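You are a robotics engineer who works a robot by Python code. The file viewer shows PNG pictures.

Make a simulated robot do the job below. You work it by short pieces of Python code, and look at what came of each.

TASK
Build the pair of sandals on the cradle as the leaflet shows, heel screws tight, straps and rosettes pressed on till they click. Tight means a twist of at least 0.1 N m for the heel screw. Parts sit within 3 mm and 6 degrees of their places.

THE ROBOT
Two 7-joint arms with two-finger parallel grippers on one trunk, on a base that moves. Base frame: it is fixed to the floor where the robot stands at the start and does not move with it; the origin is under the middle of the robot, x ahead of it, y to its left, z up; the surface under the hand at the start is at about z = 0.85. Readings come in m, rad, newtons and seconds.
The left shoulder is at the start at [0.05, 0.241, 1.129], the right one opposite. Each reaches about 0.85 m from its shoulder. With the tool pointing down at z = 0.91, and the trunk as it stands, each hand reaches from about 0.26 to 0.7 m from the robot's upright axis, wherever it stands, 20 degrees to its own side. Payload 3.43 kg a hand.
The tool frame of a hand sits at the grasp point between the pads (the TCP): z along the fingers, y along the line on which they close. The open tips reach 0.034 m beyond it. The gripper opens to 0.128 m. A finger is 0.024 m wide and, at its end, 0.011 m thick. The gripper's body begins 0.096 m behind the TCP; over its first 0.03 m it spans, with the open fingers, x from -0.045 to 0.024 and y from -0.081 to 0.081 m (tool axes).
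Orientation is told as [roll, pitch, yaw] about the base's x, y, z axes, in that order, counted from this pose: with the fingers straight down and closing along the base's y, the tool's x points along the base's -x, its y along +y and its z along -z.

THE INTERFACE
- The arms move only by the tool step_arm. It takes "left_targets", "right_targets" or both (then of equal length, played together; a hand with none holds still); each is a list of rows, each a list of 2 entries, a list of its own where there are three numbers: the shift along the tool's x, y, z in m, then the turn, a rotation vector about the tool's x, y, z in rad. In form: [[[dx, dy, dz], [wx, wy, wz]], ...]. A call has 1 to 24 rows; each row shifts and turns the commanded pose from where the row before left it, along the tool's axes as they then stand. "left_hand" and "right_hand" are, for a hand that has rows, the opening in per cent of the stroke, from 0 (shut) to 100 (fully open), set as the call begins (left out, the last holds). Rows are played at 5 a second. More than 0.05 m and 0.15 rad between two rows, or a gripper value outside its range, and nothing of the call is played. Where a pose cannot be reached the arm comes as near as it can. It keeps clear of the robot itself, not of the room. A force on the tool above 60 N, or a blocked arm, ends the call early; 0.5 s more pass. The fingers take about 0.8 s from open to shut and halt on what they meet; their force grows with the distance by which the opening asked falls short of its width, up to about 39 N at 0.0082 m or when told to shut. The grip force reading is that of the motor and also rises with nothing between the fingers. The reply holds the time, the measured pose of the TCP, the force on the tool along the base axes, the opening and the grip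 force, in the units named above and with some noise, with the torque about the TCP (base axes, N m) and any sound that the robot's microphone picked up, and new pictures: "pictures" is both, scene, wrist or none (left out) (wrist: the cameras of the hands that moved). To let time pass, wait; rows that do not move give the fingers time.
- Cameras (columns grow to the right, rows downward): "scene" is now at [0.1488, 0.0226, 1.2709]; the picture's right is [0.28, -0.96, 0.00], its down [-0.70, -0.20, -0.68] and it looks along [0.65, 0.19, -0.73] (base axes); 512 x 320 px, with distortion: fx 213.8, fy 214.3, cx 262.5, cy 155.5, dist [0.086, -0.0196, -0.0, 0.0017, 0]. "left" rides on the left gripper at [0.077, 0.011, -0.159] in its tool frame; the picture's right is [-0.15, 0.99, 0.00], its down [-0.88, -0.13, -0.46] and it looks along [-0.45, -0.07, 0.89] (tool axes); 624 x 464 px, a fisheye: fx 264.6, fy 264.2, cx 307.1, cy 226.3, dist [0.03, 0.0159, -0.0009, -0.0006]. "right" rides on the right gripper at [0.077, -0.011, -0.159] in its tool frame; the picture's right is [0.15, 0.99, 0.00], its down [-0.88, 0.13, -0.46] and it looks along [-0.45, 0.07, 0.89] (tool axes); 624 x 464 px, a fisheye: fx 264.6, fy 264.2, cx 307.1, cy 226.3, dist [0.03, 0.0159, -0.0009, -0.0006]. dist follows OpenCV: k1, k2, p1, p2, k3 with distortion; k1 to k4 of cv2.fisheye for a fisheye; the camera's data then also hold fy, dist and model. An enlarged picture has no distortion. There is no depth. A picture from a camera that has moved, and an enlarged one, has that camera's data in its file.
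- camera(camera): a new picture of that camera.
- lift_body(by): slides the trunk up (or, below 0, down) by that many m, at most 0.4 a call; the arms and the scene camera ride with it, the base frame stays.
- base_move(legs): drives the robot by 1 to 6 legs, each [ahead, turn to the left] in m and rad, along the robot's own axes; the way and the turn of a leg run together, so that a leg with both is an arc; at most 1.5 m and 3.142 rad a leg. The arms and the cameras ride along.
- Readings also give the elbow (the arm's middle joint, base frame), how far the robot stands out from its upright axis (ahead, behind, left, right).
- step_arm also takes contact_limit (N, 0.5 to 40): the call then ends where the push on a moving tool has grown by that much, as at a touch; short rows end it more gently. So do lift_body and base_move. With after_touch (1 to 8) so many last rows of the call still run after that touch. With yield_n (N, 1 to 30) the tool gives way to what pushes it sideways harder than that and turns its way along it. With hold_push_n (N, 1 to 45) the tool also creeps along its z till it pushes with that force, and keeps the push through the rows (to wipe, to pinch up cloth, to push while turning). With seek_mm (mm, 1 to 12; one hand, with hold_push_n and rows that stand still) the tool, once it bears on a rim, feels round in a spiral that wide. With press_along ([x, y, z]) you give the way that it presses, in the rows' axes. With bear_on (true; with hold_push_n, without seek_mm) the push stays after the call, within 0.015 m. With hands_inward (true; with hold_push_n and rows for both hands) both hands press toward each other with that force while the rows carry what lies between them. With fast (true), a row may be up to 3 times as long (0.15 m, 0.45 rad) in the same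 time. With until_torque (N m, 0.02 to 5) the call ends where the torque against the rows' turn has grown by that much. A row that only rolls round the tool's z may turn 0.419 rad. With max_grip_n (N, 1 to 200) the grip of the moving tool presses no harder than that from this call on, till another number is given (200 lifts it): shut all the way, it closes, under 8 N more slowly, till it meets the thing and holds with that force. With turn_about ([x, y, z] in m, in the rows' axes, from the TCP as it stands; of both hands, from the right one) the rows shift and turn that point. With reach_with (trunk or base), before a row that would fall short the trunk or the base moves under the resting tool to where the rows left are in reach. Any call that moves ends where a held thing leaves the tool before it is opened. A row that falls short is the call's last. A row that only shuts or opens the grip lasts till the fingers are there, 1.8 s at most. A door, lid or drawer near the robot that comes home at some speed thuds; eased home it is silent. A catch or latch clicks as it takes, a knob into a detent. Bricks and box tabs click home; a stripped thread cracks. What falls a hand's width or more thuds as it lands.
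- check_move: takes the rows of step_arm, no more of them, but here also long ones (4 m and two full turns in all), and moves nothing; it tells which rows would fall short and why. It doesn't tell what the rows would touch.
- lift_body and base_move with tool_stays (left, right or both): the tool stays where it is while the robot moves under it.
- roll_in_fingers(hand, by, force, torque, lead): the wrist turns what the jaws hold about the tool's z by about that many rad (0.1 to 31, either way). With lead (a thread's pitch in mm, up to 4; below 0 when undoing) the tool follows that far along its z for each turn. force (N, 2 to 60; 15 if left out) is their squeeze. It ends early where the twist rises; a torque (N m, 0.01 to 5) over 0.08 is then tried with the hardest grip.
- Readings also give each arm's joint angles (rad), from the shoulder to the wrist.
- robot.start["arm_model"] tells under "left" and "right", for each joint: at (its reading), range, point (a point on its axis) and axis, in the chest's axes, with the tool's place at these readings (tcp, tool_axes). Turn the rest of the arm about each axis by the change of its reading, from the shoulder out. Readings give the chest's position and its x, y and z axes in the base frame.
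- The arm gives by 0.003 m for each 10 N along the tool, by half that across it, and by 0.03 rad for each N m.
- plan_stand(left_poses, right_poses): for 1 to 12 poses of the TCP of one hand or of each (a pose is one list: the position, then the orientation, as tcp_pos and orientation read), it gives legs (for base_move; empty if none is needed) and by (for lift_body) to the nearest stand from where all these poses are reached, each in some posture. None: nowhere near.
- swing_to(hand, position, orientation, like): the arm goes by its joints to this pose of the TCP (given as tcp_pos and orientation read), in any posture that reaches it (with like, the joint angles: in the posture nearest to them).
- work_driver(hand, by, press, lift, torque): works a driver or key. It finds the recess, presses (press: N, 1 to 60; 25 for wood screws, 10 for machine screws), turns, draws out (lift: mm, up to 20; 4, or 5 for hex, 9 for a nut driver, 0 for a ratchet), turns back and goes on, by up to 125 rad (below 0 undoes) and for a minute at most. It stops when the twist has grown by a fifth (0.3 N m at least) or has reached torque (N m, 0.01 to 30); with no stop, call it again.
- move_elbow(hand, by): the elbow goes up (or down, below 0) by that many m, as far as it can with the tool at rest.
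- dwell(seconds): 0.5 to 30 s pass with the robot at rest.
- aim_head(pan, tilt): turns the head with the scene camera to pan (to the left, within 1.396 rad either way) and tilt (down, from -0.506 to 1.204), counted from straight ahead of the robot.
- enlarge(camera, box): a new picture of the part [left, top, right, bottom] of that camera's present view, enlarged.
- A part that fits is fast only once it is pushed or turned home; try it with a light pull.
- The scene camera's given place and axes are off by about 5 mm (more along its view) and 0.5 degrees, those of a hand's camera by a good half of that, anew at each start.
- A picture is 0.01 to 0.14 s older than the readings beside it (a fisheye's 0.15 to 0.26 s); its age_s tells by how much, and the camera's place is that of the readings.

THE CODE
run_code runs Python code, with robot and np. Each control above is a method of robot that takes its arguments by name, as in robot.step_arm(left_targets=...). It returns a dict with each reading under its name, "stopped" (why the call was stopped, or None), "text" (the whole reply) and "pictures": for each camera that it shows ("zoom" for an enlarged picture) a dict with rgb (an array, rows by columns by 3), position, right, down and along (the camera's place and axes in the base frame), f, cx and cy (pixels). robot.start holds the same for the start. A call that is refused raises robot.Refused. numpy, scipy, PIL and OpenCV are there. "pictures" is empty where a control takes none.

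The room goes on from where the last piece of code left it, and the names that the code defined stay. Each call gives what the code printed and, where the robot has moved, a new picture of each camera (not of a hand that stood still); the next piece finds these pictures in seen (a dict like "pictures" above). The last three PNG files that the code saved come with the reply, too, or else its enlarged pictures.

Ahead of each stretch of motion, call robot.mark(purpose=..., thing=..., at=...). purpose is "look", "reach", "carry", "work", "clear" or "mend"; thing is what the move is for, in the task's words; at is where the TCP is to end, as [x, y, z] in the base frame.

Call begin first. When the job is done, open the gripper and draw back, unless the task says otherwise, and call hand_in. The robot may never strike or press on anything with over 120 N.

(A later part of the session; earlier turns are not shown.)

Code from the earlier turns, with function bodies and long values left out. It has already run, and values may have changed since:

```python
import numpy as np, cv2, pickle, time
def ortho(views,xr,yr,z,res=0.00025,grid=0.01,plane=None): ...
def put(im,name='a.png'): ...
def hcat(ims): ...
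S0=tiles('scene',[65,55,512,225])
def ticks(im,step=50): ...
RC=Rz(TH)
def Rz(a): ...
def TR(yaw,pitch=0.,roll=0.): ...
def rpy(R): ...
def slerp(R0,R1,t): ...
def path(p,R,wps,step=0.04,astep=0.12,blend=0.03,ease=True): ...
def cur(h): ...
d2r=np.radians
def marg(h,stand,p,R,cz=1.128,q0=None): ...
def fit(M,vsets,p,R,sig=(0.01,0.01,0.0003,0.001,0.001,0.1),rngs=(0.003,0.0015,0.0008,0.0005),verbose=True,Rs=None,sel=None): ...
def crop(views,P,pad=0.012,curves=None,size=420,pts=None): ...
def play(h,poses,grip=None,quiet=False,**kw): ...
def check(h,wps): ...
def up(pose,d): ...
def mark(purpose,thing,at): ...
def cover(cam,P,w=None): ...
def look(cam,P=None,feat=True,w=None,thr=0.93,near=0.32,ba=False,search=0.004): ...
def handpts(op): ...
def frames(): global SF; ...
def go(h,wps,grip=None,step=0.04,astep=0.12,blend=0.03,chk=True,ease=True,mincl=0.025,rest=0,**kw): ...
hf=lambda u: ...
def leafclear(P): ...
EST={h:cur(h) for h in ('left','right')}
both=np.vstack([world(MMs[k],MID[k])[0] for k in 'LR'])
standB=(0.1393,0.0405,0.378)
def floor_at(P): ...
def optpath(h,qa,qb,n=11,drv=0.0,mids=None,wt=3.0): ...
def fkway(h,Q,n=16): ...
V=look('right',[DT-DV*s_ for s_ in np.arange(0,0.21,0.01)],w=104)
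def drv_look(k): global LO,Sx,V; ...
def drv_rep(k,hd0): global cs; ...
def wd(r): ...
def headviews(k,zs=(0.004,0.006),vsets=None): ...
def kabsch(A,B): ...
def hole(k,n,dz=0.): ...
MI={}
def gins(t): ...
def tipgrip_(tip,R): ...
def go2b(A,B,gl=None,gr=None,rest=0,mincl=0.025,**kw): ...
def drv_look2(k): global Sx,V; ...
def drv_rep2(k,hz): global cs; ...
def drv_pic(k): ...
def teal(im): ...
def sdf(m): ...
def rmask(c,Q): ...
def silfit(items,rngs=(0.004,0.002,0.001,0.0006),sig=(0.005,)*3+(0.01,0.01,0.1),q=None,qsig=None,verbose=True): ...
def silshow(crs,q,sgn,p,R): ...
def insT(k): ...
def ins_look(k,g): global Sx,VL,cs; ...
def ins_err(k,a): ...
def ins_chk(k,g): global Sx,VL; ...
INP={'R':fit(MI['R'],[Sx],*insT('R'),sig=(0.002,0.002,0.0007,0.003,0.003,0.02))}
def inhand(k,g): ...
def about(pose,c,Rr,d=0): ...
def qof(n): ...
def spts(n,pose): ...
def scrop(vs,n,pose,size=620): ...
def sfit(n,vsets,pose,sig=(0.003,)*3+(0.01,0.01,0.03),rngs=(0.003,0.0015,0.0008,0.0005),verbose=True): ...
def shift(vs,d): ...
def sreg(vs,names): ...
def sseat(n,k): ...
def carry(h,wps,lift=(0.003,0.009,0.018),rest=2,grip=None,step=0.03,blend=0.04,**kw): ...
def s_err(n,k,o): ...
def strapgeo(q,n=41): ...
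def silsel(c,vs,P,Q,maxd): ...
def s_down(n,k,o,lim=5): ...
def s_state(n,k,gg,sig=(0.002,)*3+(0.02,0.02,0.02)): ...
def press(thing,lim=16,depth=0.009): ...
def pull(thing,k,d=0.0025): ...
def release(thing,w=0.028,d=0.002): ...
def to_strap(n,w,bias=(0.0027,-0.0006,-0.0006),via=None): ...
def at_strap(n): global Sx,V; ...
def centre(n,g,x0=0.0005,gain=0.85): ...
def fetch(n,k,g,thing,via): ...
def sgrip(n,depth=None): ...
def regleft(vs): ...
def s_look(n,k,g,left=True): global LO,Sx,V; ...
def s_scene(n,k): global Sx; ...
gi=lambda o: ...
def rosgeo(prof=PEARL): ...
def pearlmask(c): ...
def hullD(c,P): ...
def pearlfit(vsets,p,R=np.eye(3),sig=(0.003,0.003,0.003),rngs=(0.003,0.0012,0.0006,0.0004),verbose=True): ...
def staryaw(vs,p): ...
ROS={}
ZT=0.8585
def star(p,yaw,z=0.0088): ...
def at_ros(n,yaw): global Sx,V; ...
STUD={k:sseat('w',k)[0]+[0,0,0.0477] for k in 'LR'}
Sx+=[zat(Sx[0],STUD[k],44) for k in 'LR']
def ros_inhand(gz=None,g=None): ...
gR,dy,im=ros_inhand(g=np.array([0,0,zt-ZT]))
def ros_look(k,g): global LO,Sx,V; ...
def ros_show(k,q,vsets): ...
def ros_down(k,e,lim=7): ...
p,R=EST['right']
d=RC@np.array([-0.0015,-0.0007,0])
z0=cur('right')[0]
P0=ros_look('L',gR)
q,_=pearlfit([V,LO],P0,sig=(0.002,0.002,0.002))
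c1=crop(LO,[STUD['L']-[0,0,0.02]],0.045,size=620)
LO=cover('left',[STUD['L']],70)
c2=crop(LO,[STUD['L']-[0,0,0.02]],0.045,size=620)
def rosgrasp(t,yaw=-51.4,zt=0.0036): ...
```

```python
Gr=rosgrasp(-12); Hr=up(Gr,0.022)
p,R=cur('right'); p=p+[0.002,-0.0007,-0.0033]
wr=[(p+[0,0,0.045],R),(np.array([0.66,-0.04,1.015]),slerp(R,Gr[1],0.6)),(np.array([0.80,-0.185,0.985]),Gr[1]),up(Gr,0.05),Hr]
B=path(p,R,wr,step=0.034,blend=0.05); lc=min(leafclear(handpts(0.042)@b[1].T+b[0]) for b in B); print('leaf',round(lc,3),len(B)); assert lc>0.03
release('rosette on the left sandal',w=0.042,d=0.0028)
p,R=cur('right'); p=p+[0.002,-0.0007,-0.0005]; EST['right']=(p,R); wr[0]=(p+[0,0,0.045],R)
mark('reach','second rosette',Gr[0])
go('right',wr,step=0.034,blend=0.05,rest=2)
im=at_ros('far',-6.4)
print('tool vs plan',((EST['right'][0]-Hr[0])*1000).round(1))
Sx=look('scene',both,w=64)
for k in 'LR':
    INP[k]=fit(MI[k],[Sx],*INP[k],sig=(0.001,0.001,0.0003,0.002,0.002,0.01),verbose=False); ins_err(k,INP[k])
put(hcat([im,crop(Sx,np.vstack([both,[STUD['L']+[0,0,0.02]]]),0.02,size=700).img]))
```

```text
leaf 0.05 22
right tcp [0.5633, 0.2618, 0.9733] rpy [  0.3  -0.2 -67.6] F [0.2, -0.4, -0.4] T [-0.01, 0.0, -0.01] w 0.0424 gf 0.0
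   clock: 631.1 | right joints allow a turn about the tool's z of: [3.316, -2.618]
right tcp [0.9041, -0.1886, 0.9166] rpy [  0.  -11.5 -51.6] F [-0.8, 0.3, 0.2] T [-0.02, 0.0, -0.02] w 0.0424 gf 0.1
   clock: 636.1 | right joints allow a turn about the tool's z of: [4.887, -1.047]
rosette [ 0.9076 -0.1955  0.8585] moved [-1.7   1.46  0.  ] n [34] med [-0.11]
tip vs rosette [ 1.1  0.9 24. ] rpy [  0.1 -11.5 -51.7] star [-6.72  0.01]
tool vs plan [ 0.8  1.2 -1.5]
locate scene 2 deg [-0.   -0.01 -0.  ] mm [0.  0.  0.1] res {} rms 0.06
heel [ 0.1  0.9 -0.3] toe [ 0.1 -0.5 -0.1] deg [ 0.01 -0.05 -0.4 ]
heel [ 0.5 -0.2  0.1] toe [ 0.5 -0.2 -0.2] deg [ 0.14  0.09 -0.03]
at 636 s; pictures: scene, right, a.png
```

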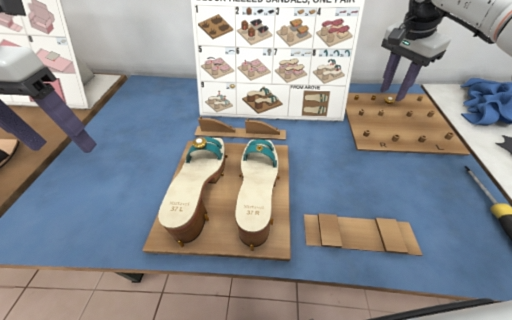

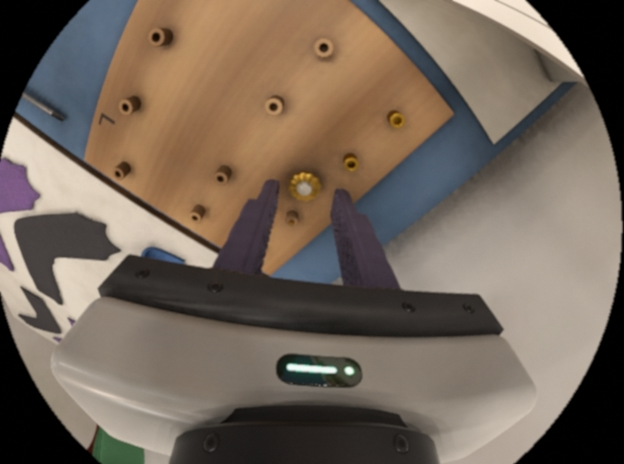

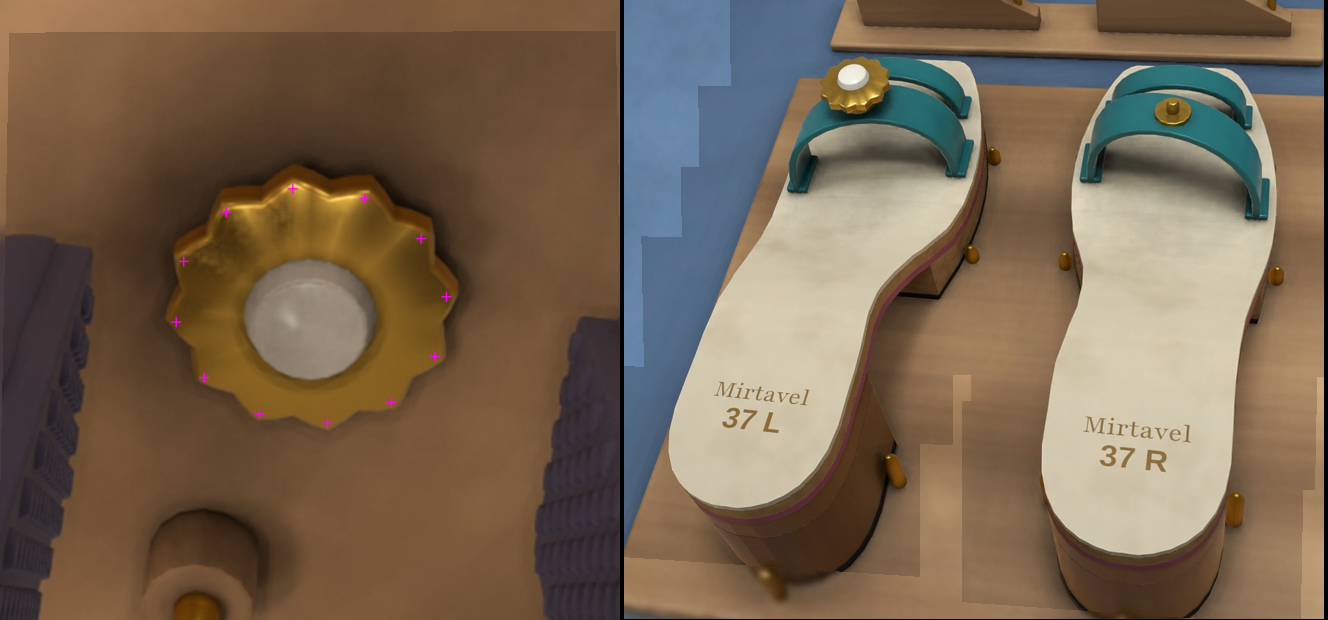

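```python
p,R=EST['right']; tip=p+R[:,2]*0.034; d=ROS['far']+[0.0004,-0.0005,0.0036]-tip; d[:2]*=0.85
go('right',[(p+d,R)],step=0.007,rest=2,contact_limit=4)
put(at_ros('far',-6.5))
```

```text
right tcp [0.9037, -0.1913, 0.8971] rpy [ -0.1 -11.5 -51.8] F [0.0, 0.8, -0.2] T [0.01, 0.01, 0.02] w 0.0424 gf 0.0
   clock: 637.5 | right joints allow a turn about the tool's z of: [4.887, -1.047]
rosette [ 0.9084 -0.1973  0.8585] moved [-0.92 -0.38  0.  ] n [34] med [-0.1]
tip vs rosette [-0.   0.4  4.9] rpy [ -0.  -11.5 -51.8] star [-6.39  0.01]
at 638 s; pictures: scene, right, a.png
```

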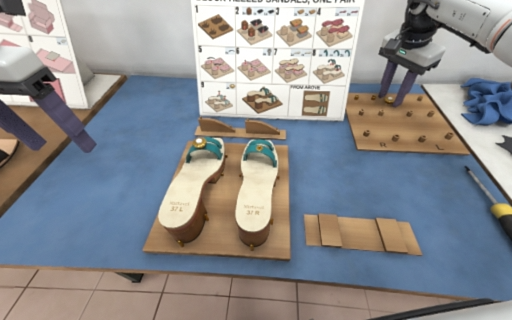

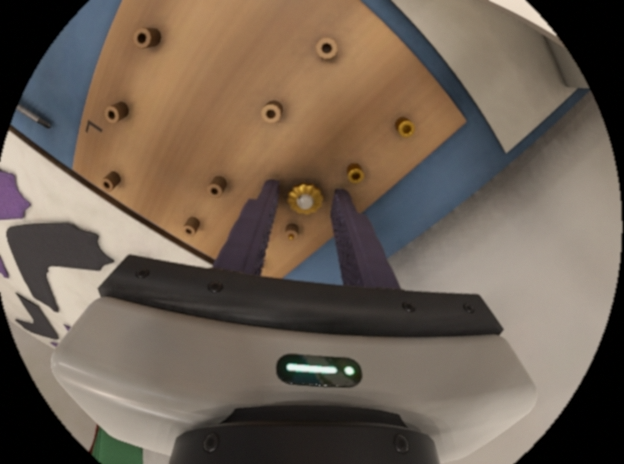

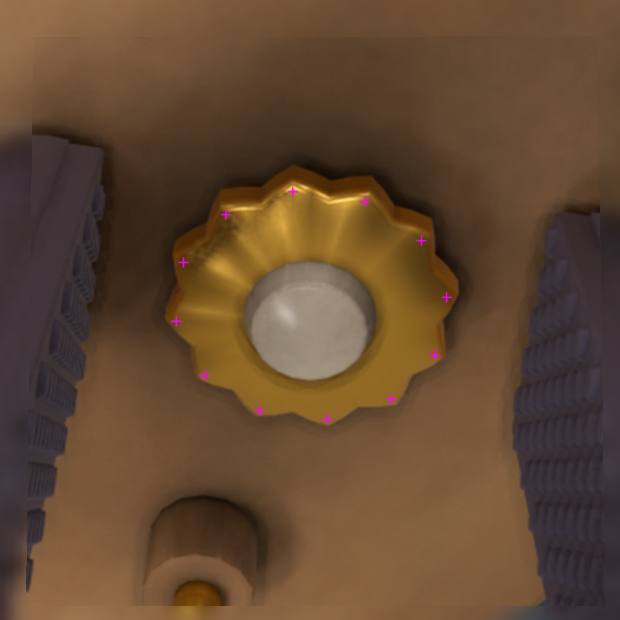

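```python
p,R=EST['right']; play('right',[(p+[0.0003,-0.0004,-0.0016],R)]*4,0.0,max_grip_n=28)
p,R=cur('right'); pe=p-[0,0,0.0005]; EST['right']=(EST['right'][0],R)
P0=np.r_[(pe+R[:,2]*0.030)[:2],ZT]
gR2,dy2,im=ros_inhand(g=R.T@(P0-pe))
put(im)
```

```text
right tcp [0.9026, -0.1924, 0.8943] rpy [ -0.1 -11.5 -51.8] F [-0.3, 0.4, -0.1] T [-0.01, 0.04, -0.05] w 0.0252 gf 25.7
   clock: 638.6 | right joints allow a turn about the tool's z of: [4.887, -1.047]
rosette [ 0.9072 -0.1974  0.8593] moved [ 0.07 -0.08  0.  ] n [29] med [-0.07]
rosette in tool [ 1.1  0.  35.8] star -7.5 tool yaw -51.8
at 639 s; pictures: scene, right, a.png
```

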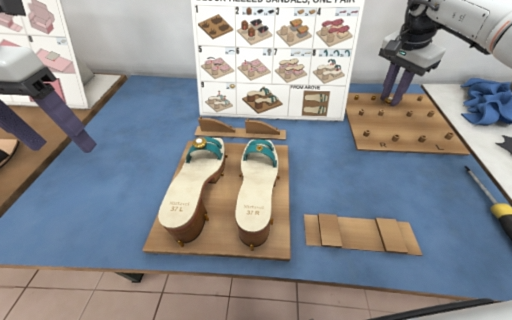

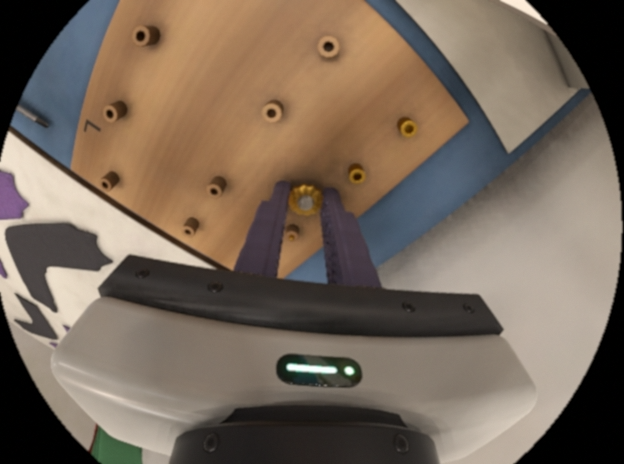

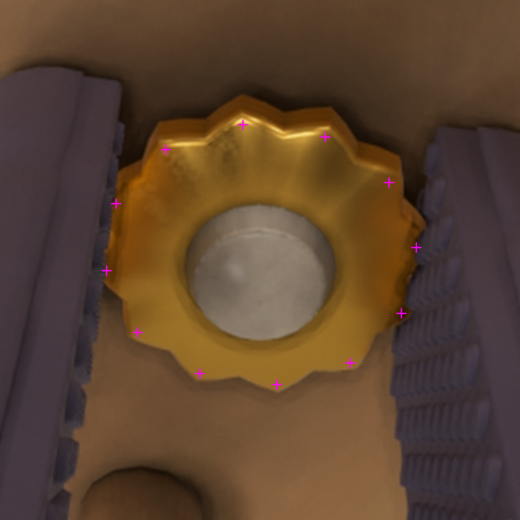

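```python
p,R=EST['right']; Rp=Rz(d2r(6.7-dy2)-rpy(R)[2])@R; print(np.degrees(rpy(Rp)))
STUD['R']=sseat('w','R')[0]+[0,0,0.0477]
Hs=(STUD['R']+[0,0,0.007]-Rp@gR2,Rp)
wr=[(p+[0,0,0.045],R),(np.array([0.79,-0.17,0.985]),R),(np.array([0.65,-0.02,1.012]),Rp),(Hs[0]+[0,0,0.035],Rp),Hs]
B=path(p,R,wr,step=0.03,blend=0.025); lc=min(leafclear(handpts(0.026)@b[1].T+b[0]) for b in B); print('leaf',round(lc,3)); assert lc>0.03
mark('carry','rosette to the right sandal',Hs[0]); carry('right',wr,lift=(0.008,),blend=0.025)
P0=ros_look('R',gR2)
q,ims=pearlfit([V,Sx],P0,sig=(0.002,0.002,0.001)); print('by the pearl',((q-STUD['R'])@RC*1000).round(1))
ros_show('R',q,(V,LO,Sx))
```

```text
[ -0.0573 -11.4592 -37.671 ]
leaf 0.048
OFF TARGET [-0.006  -0.0029 -0.004 ]
right tcp [0.5696, 0.1418, 0.9798] rpy [ -0.2 -11.9 -37.5] F [0.5, 1.2, -1.0] T [0.05, 0.04, 0.0] w 0.0252 gf 26.6
   clock: 643.5 | right joints allow a turn about the tool's z of: [4.189, -2.269]
register right mm [ 0.74  1.02 -0.23] deg [ 0.01 -0.01 -0.02]
locate scene 2 deg [ 0.   -0.01 -0.  ] mm [0.  0.  0.1] res {} rms 0.07
register left mm [-0.05 -0.54  0.16] deg [-0.   -0.05 -0.05]
by the hand [-4.9 -1.6  2.8]
rosette [0.5757 0.1389 0.9442] moved [-0.02  0.1  -0.06] n [29, 5] med [-0.07, 0.04]
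by the pearl [-4.9 -1.5  2.8]
at 644 s; pictures: scene, right, a.png
```

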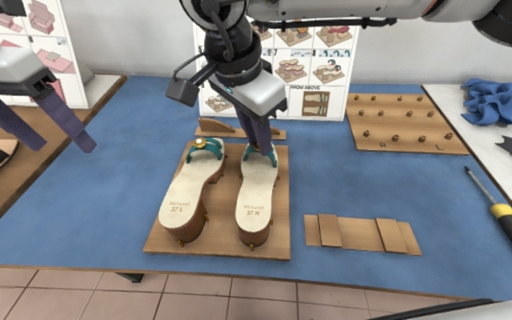

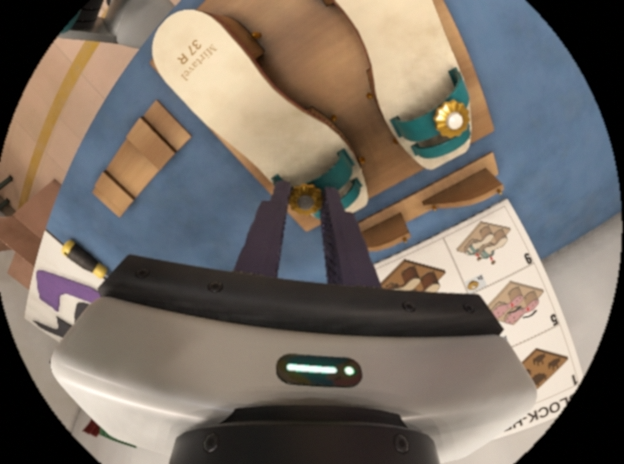

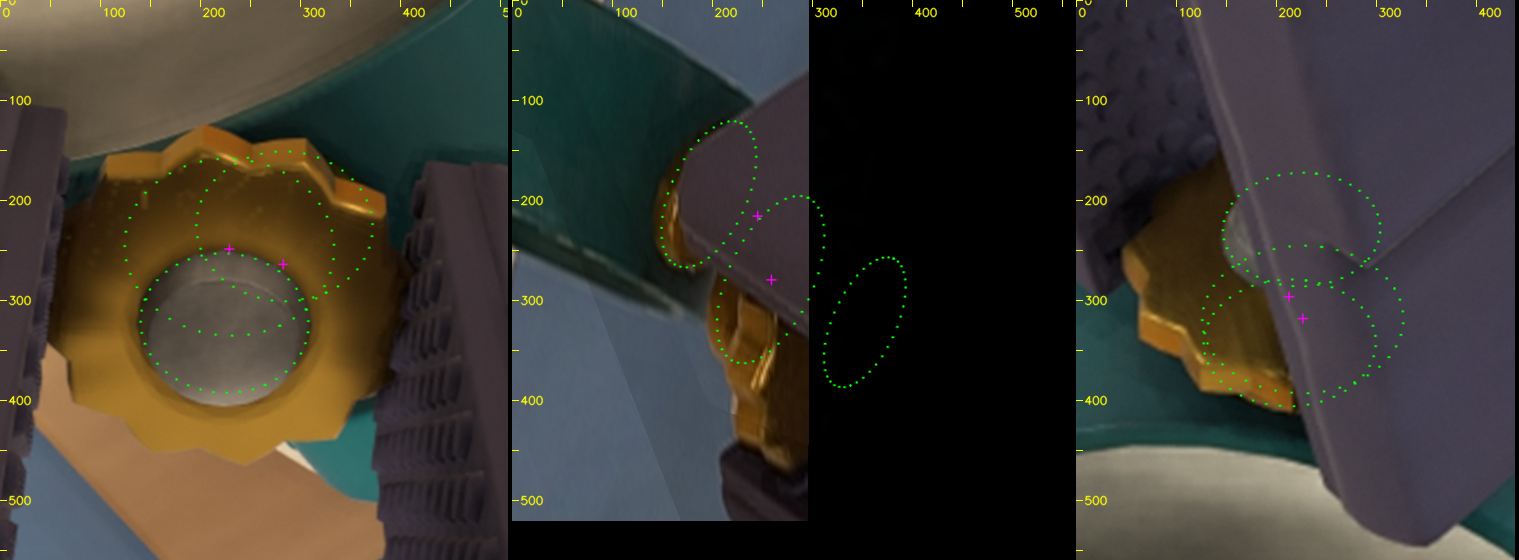

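```python
p,R=EST['right']; d=RC@np.array([0.0043,0.0013,0.0003])
play('right',[(p+d*0.5,R)]+[(p+d,R)]*3)
P0=ros_look('R',gR2)
q,ims=pearlfit([V,Sx],P0,sig=(0.002,0.002,0.001)); print('by the pearl',((q-STUD['R'])@RC*1000).round(1))
ros_show('R',q,(V,LO,Sx))
```

```text
right tcp [0.5743, 0.1426, 0.9797] rpy [ -0.2 -11.9 -37.5] F [0.0, -0.8, -0.2] T [0.0, 0.02, -0.01] w 0.0252 gf 25.9
   clock: 644.4 | right joints allow a turn about the tool's z of: [4.189, -2.269]
register right mm [0.68 1.09 0.02] deg [ 0.02  0.04 -0.03]
locate scene 2 deg [ 0. -0. -0.] mm [0. 0. 0.] res {} rms 0.08
register left mm [ 0.02 -0.4  -0.13] deg [ 0.04 -0.08 -0.06]
by the hand [-0.3 -0.6  2.5]
rosette [0.5797 0.1407 0.9448] moved [-0.49  0.37  0.83] n [29, 8] med [-0.01, 0.19]
by the pearl [-0.7 -0.2  3.3]
at 644 s; pictures: scene, right, a.png
```

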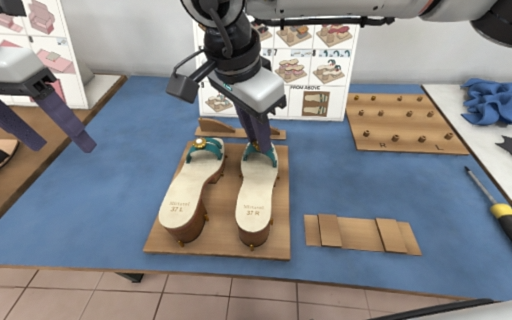

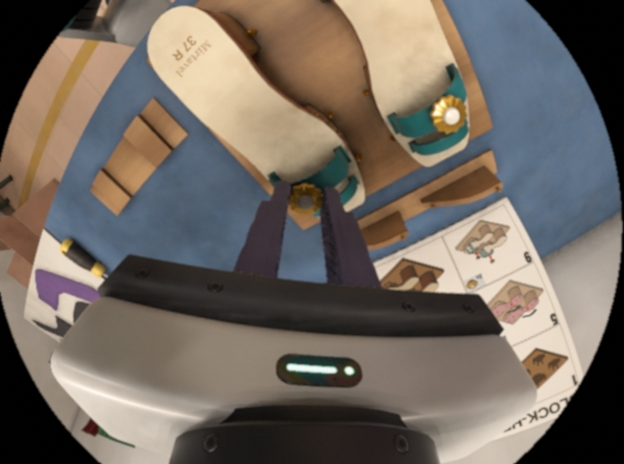

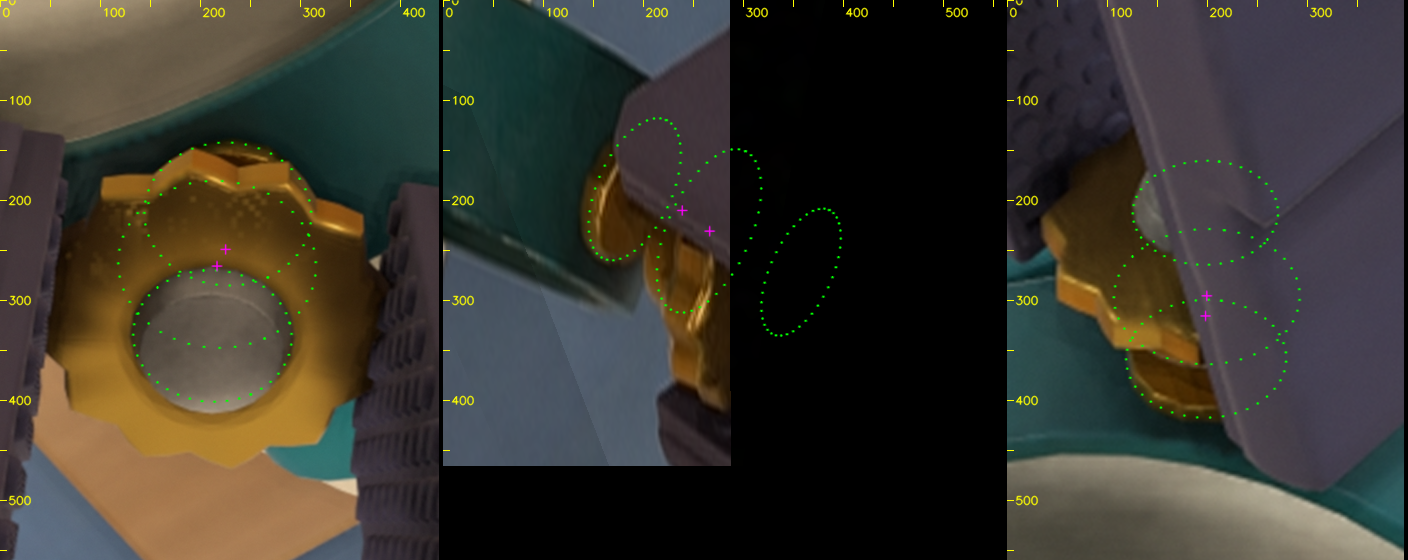

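```python
p,R=EST['right']; d=RC@np.array([0.0003,0.0002,0]); z0=cur('right')[0]
mark('work','rosette on the right sandal',p+d-[0,0,0.008])
r=go('right',[(p+d-[0,0,0.0125],R)],step=0.002,ease=False,contact_limit=7)
print('moved',((cur('right')[0]-z0)@RC*1000).round(1))
P0=ros_look('R',gR2)
q,ims=pearlfit([V,Sx],P0,sig=(0.002,0.002,0.001)); print('by the pearl',((q-STUD['R'])@RC*1000).round(1))
ros_show('R',q,(V,LO,Sx))
```

```text
right tcp [0.5748, 0.1451, 0.9743] rpy [ -0.1 -11.9 -37.5] F [0.1, 0.4, 0.6] T [0.09, -0.05, 0.0] w 0.0252 gf 25.8
   clock: 646.3 | right joints allow a turn about the tool's z of: [4.189, -2.269] | heard: snap | stopped in row 7 (right hand): the force on the tool changed by as much as was asked; the commanded pose now lies on the row's line, as far along as the tool got
moved [ 0.8  2.4 -5.4]
register right mm [ 1.19 -0.17 -1.35] deg [ 0.1   0.01 -0.03]
locate scene 2 deg [-0.   -0.01  0.  ] mm [0.  0.  0.1] res {} rms 0.07
register left mm [-0.34 -0.6  -0.12] deg [ 0.06 -0.08 -0.03]
by the hand [ 0.5 -0.1 -3.5]
rosette [0.5804 0.1413 0.9387] moved [-0.5   0.32  0.68] n [29, 7] med [-0.03, -0.11]
by the pearl [ 0.1  0.3 -2.8]
at 646 s; pictures: scene, right, a.png
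```

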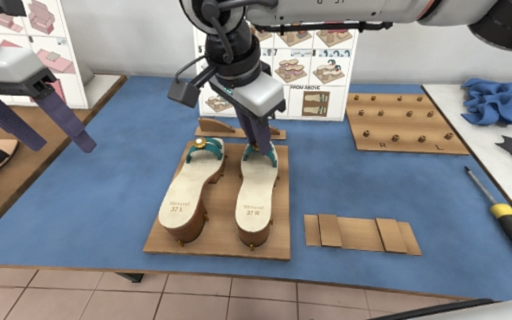

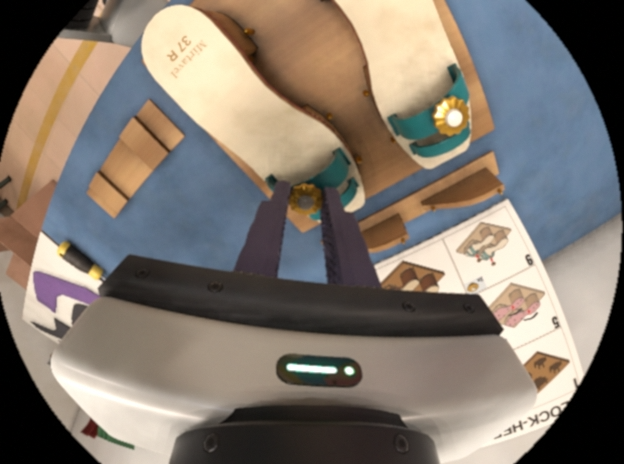

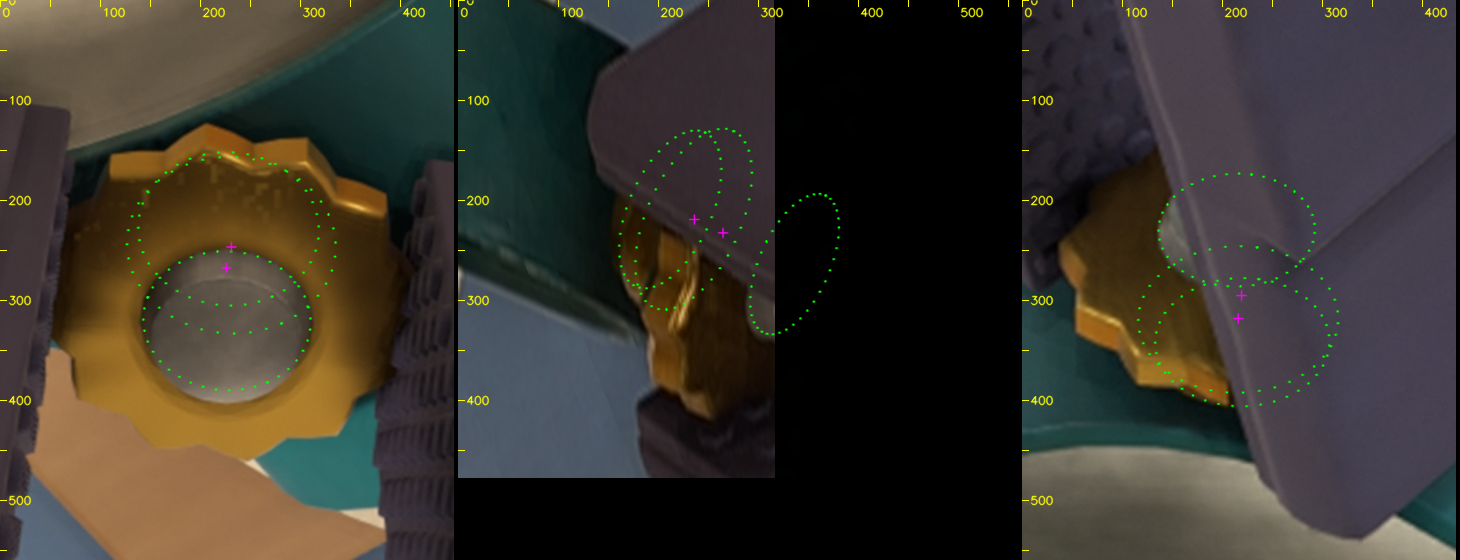

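```python
EST['right']=cur('right')
r=press('rosette on the right sandal',lim=10,depth=0.007)
P_=[STUD['R']+[0,0,-0.02]]
Sx=look('scene',both,w=64); c1=crop(Sx,P_,0.045,size=620)
seat=pull('rosette on the right sandal','R',d=0.0028)
Sx=look('scene',both,w=64); c2=crop(Sx,P_,0.045,size=620)
put(hcat([ticks(c1.img),ticks(c2.img)]))
```

```text
right tcp [0.5748, 0.1453, 0.9743] rpy [  0.  -12.  -37.5] F [-0.4, -0.2, 1.0] T [0.04, -0.07, 0.03] w 0.0252 gf 26.0
   clock: 647.9 | right joints allow a turn about the tool's z of: [4.189, -2.269] | stopped in row 5 (right hand): the force on the tool changed by as much as was asked; the commanded pose now lies on the row's line, as far along as the tool got
locate scene 2 deg [-0.   -0.01 -0.  ] mm [0.  0.  0.1] res {} rms 0.07
right tcp [0.5742, 0.1438, 0.9751] rpy [ -0.1 -12.  -37.5] F [-1.8, 0.6, -3.5] T [0.07, 0.0, -0.01] w 0.0252 gf 26.3
   clock: 649.0 | right joints allow a turn about the tool's z of: [4.189, -2.269]
locate scene 2 deg [-0.   -0.01 -0.  ] mm [0.  0.  0.1] res {} rms 0.07
insole toe moved [-0.4 -0.1  0.9] heel [-0.5  0.8  0.2]
locate scene 2 deg [-0.   -0.01 -0.  ] mm [0.  0.  0.1] res {} rms 0.07
at 649 s; pictures: scene, a.png
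```

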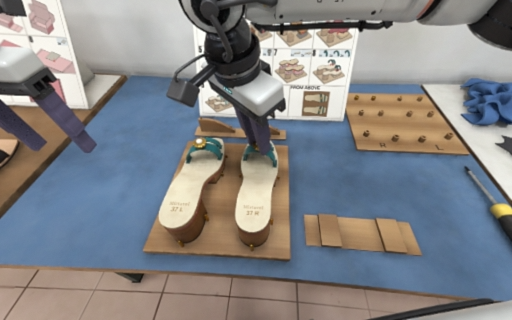

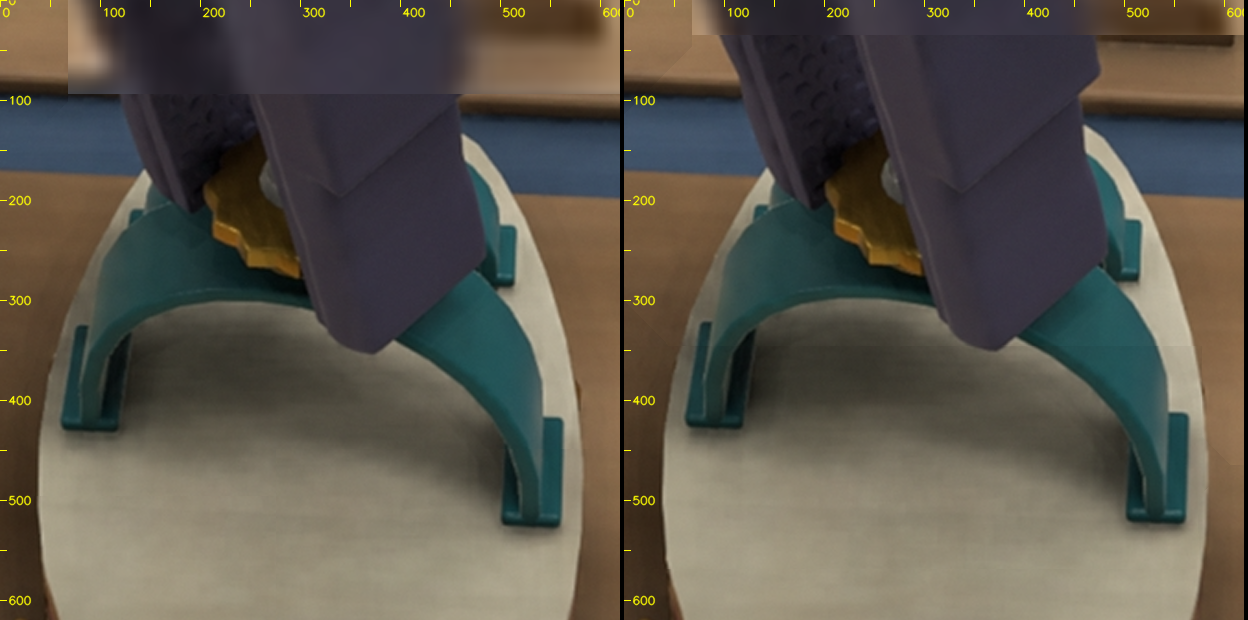

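```python
release('rosette on the right sandal',w=0.044,d=0.0028)
p,R=EST['right']; Pe=(np.array([0.53,-0.11,1.03]),TR(d2r(-15),d2r(-5)))
mark('clear','finished sandals',Pe[0])
go('right',[(p+[0,0,0.05],R),Pe],grip=0.06,step=0.035,blend=0.04,rest=2)
PA=np.vstack([both,both-[0,0,0.04],[STUD[k]+[0,0,0.015] for k in 'LR']])
Sx=look('scene',PA,w=64)
for k in 'LR':
    INP[k]=fit(MI[k],[Sx],*INP[k],sig=(0.001,0.001,0.0005,0.004,0.004,0.01),verbose=False); ins_err(k,INP[k])
    for nme,u in (('heel',-0.045),('toe',0.15)):
        x=np.array([u,0,float(hf(u))]); print(k,nme,'vs cradle place',((INP[k][0]+INP[k][1]@x-(np.r_[SF[k][:2],0.9355]+RC@x))@RC*1000).round(1))
V=cover('right',PA,104); LO=cover('left',PA,104)
put(crop(Sx,PA,0.02,size=1100).img,'a.png'); put(hcat([crop(x,PA,0.015,size=1000).img for x in (V,LO)]),'b.png')
```

```text
right tcp [0.5748, 0.1447, 0.9739] rpy [ -0.1 -11.7 -37.5] F [-0.4, -0.4, -1.1] T [0.0, -0.03, -0.01] w 0.0445 gf 0.0
   clock: 650.4 | right joints allow a turn about the tool's z of: [4.189, -2.269]
right tcp [0.5315, -0.1118, 1.029] rpy [  0.3  -4.8 -15.1] F [-0.8, 0.0, 0.0] T [-0.03, 0.0, 0.02] w 0.0604 gf 0.1
   clock: 652.9 | right joints allow a turn about the tool's z of: [4.363, -1.571]
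locate scene 1 deg [-0. -0. -0.] mm [ 0. -0.  0.] res {} rms 0.02
heel [ 0.1  0.8 -0.4] toe [ 0.1 -0.6 -0.3] deg [ 0.   -0.05 -0.42]
L heel vs cradle place [-0.1  0.3 -0.1]
L toe vs cradle place [-0.1 -1.6 -0.2]
heel [ 0.5 -0.2 -0. ] toe [ 0.4 -0.5 -0.4] deg [ 0.23  0.1  -0.11]
R heel vs cradle place [ 0.3 -0.9 -0.3]
R toe vs cradle place [ 0.3 -1.5 -0.4]
at 653 s; pictures: scene, right, a.png, b.png
```

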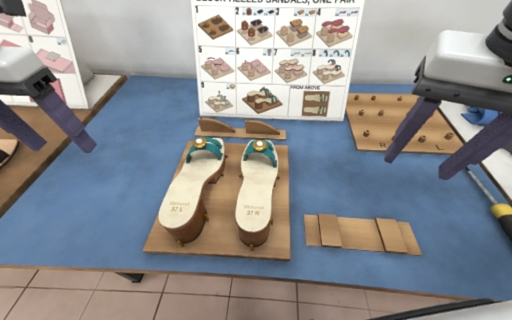

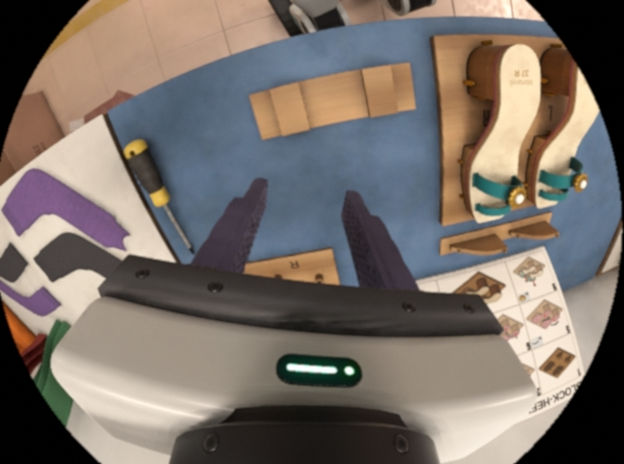

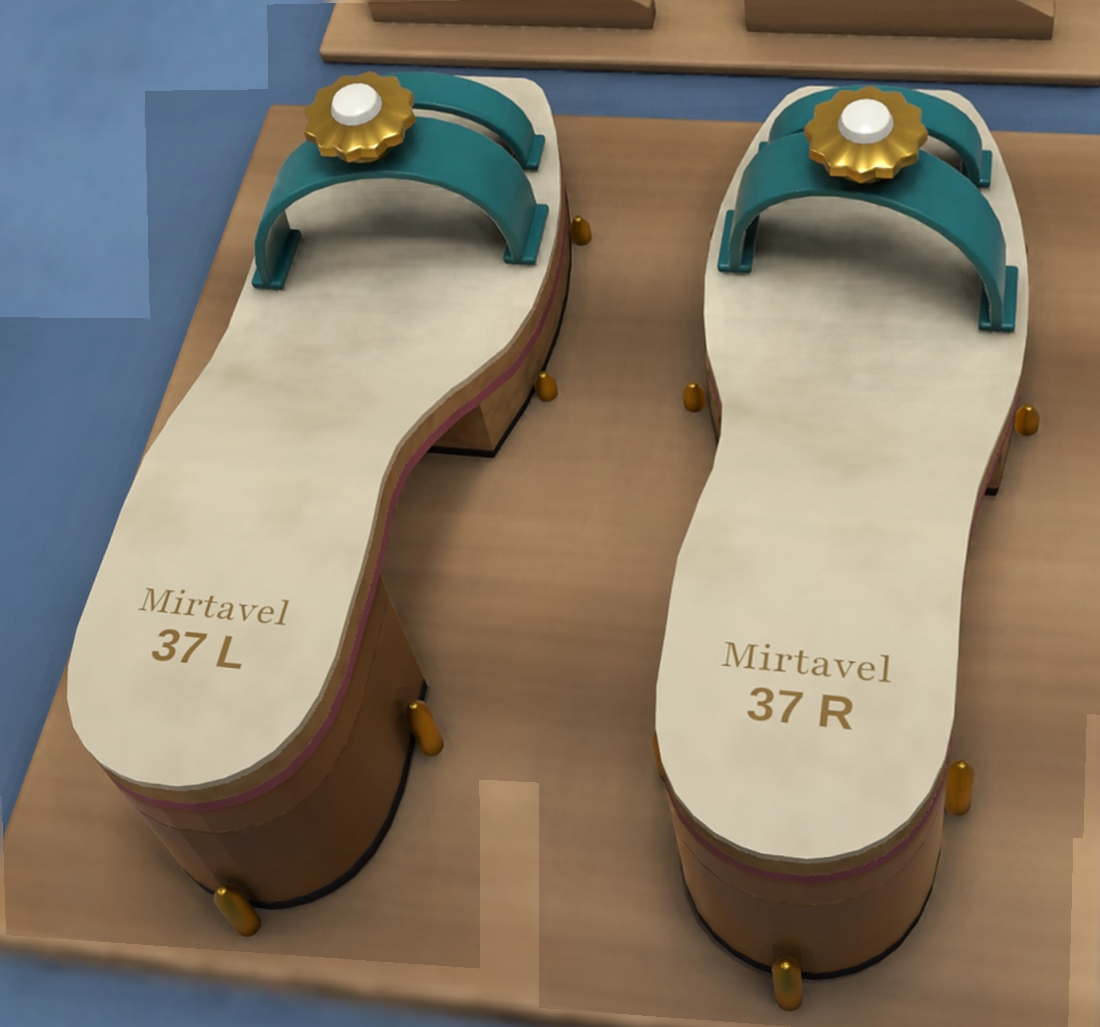

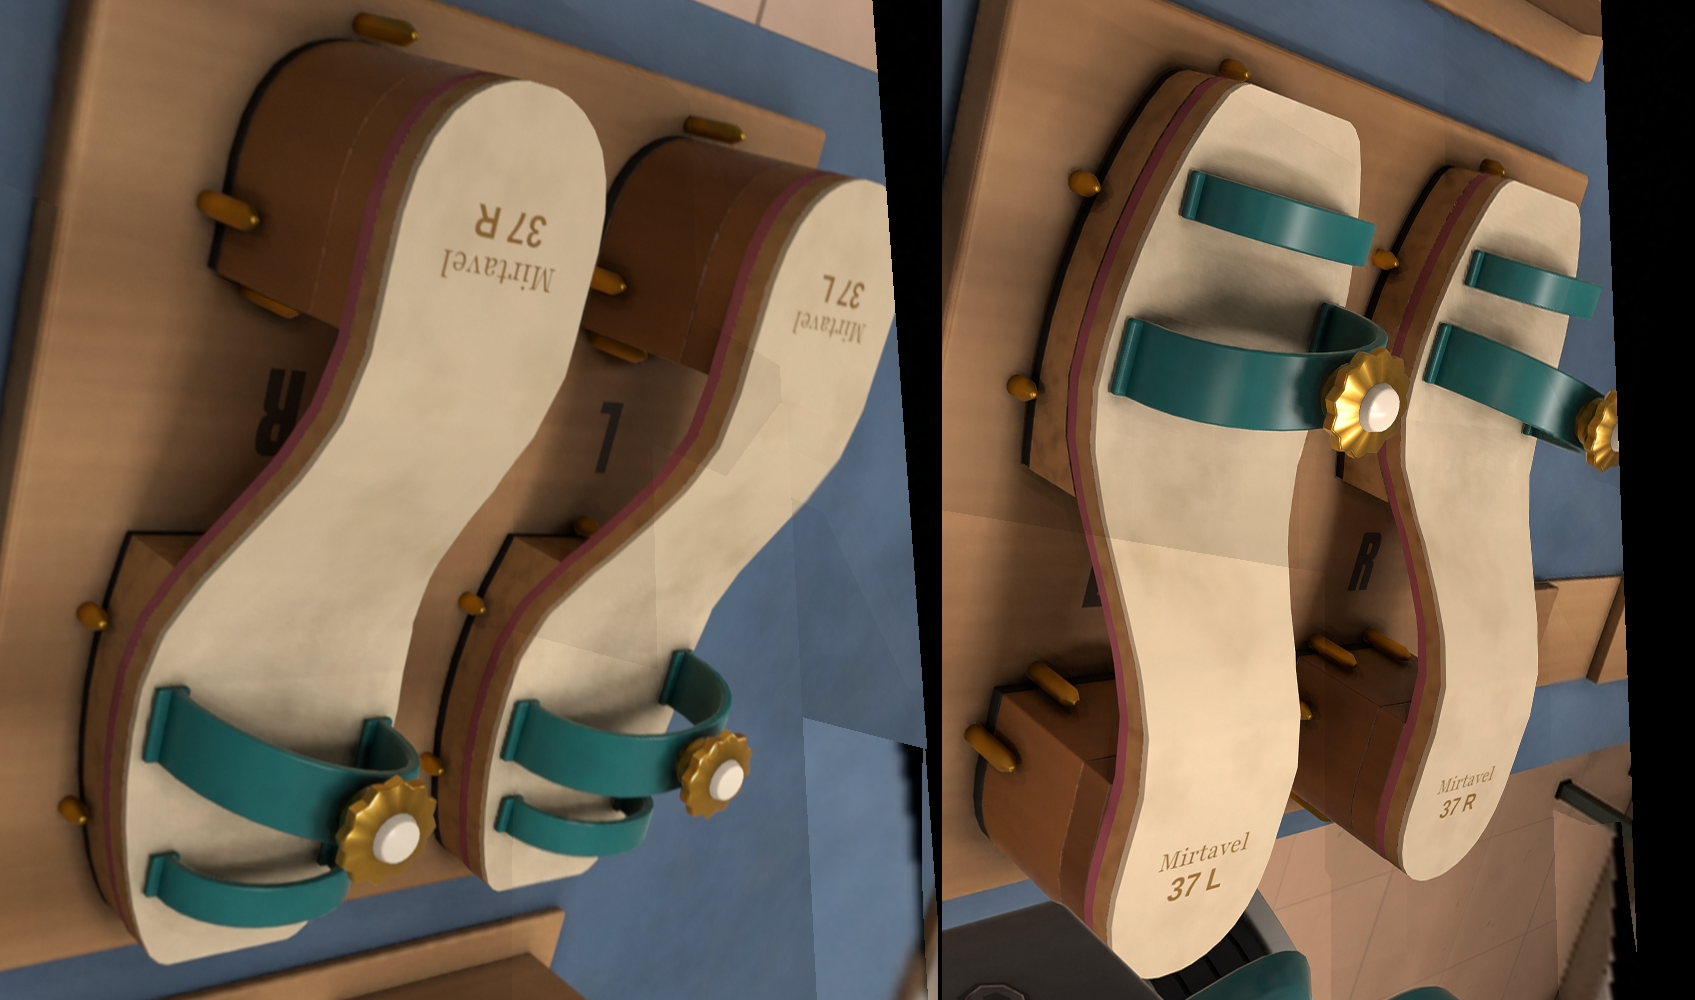

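```python
PLf=np.array([[0.797,-0.061,0.863]])+np.array([[0.52,0.079,0.85]])*np.linspace(0,0.27,5)[:,None]
PLf=np.vstack([PLf+np.array([-0.1186,0.993,0])*t for t in np.linspace(0,0.42,7)])
SL=cover('scene',PLf,88); put(crop(SL,PLf,0.005,size=1500).img,'a.png')
PD=np.array([[0.45,-0.345,0.865],[0.57,-0.335,0.865],[0.69,-0.32,0.86]])
V=cover('right',PD,104)
a=ortho(V,(0.42,0.74),(-0.42,-0.25),0.862,res=0.0005).img; b=ortho(S0,(0.42,0.74),(-0.42,-0.25),0.862,res=0.0005).img
put(hcat([b,a]),'b.png')
```

```text
at 653 s; pictures: a.png, b.png
```

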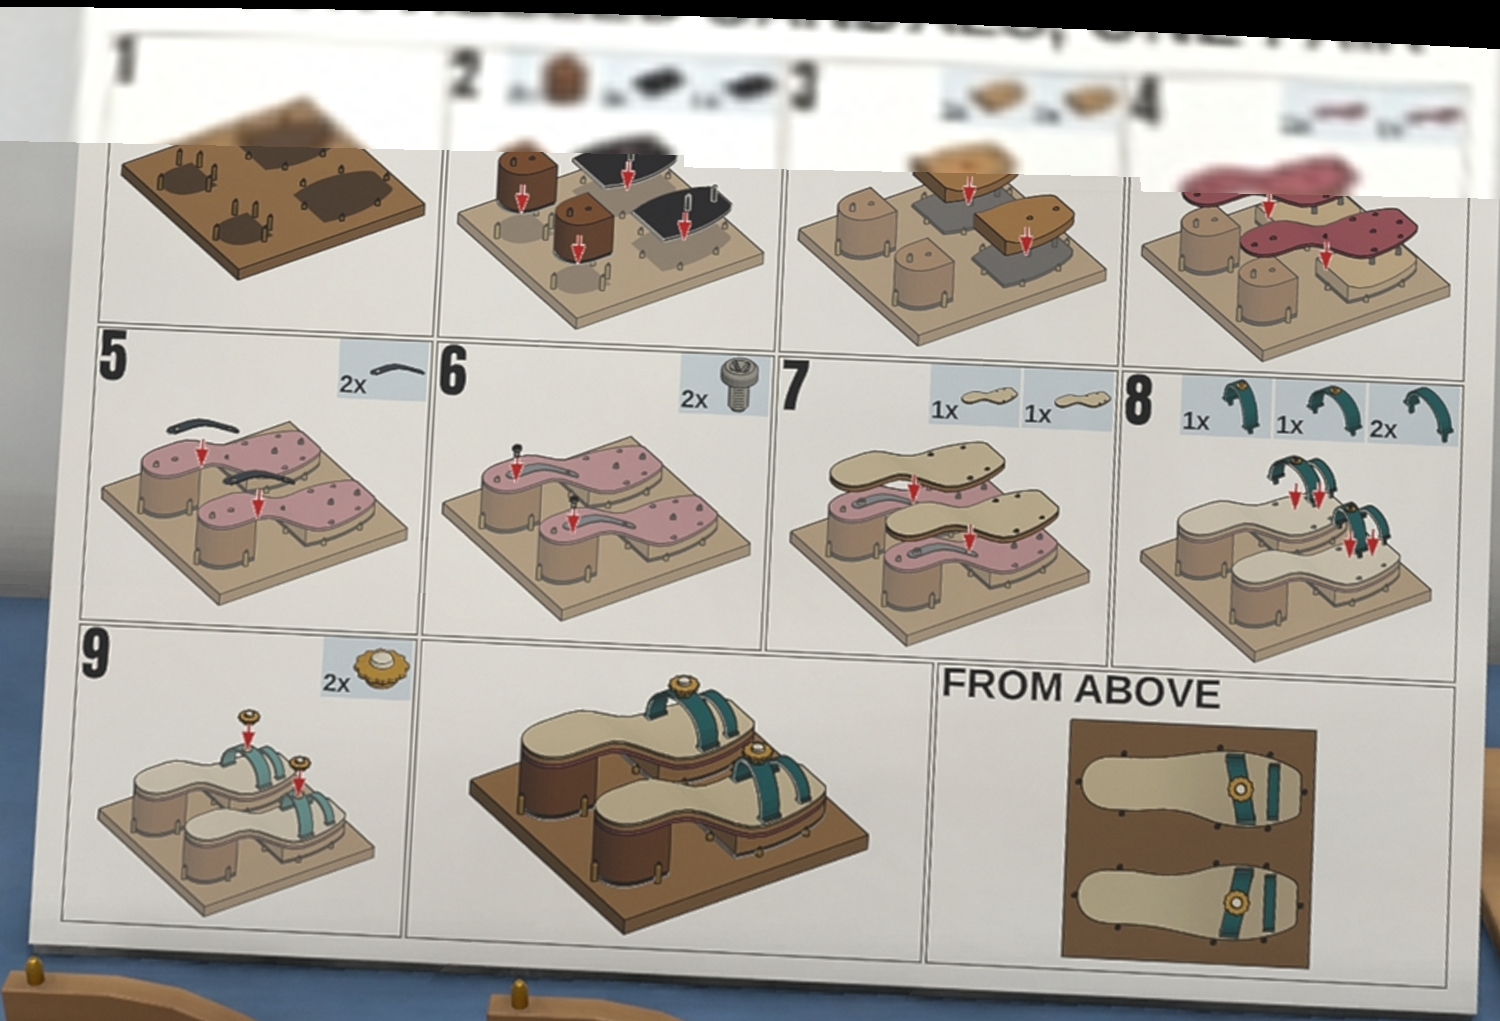

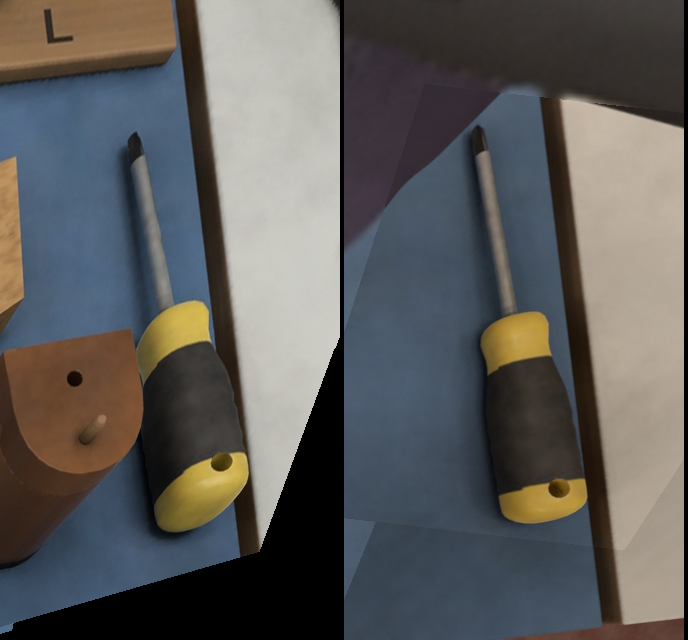

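Request:
hand_in()

```text
Handed in.
```

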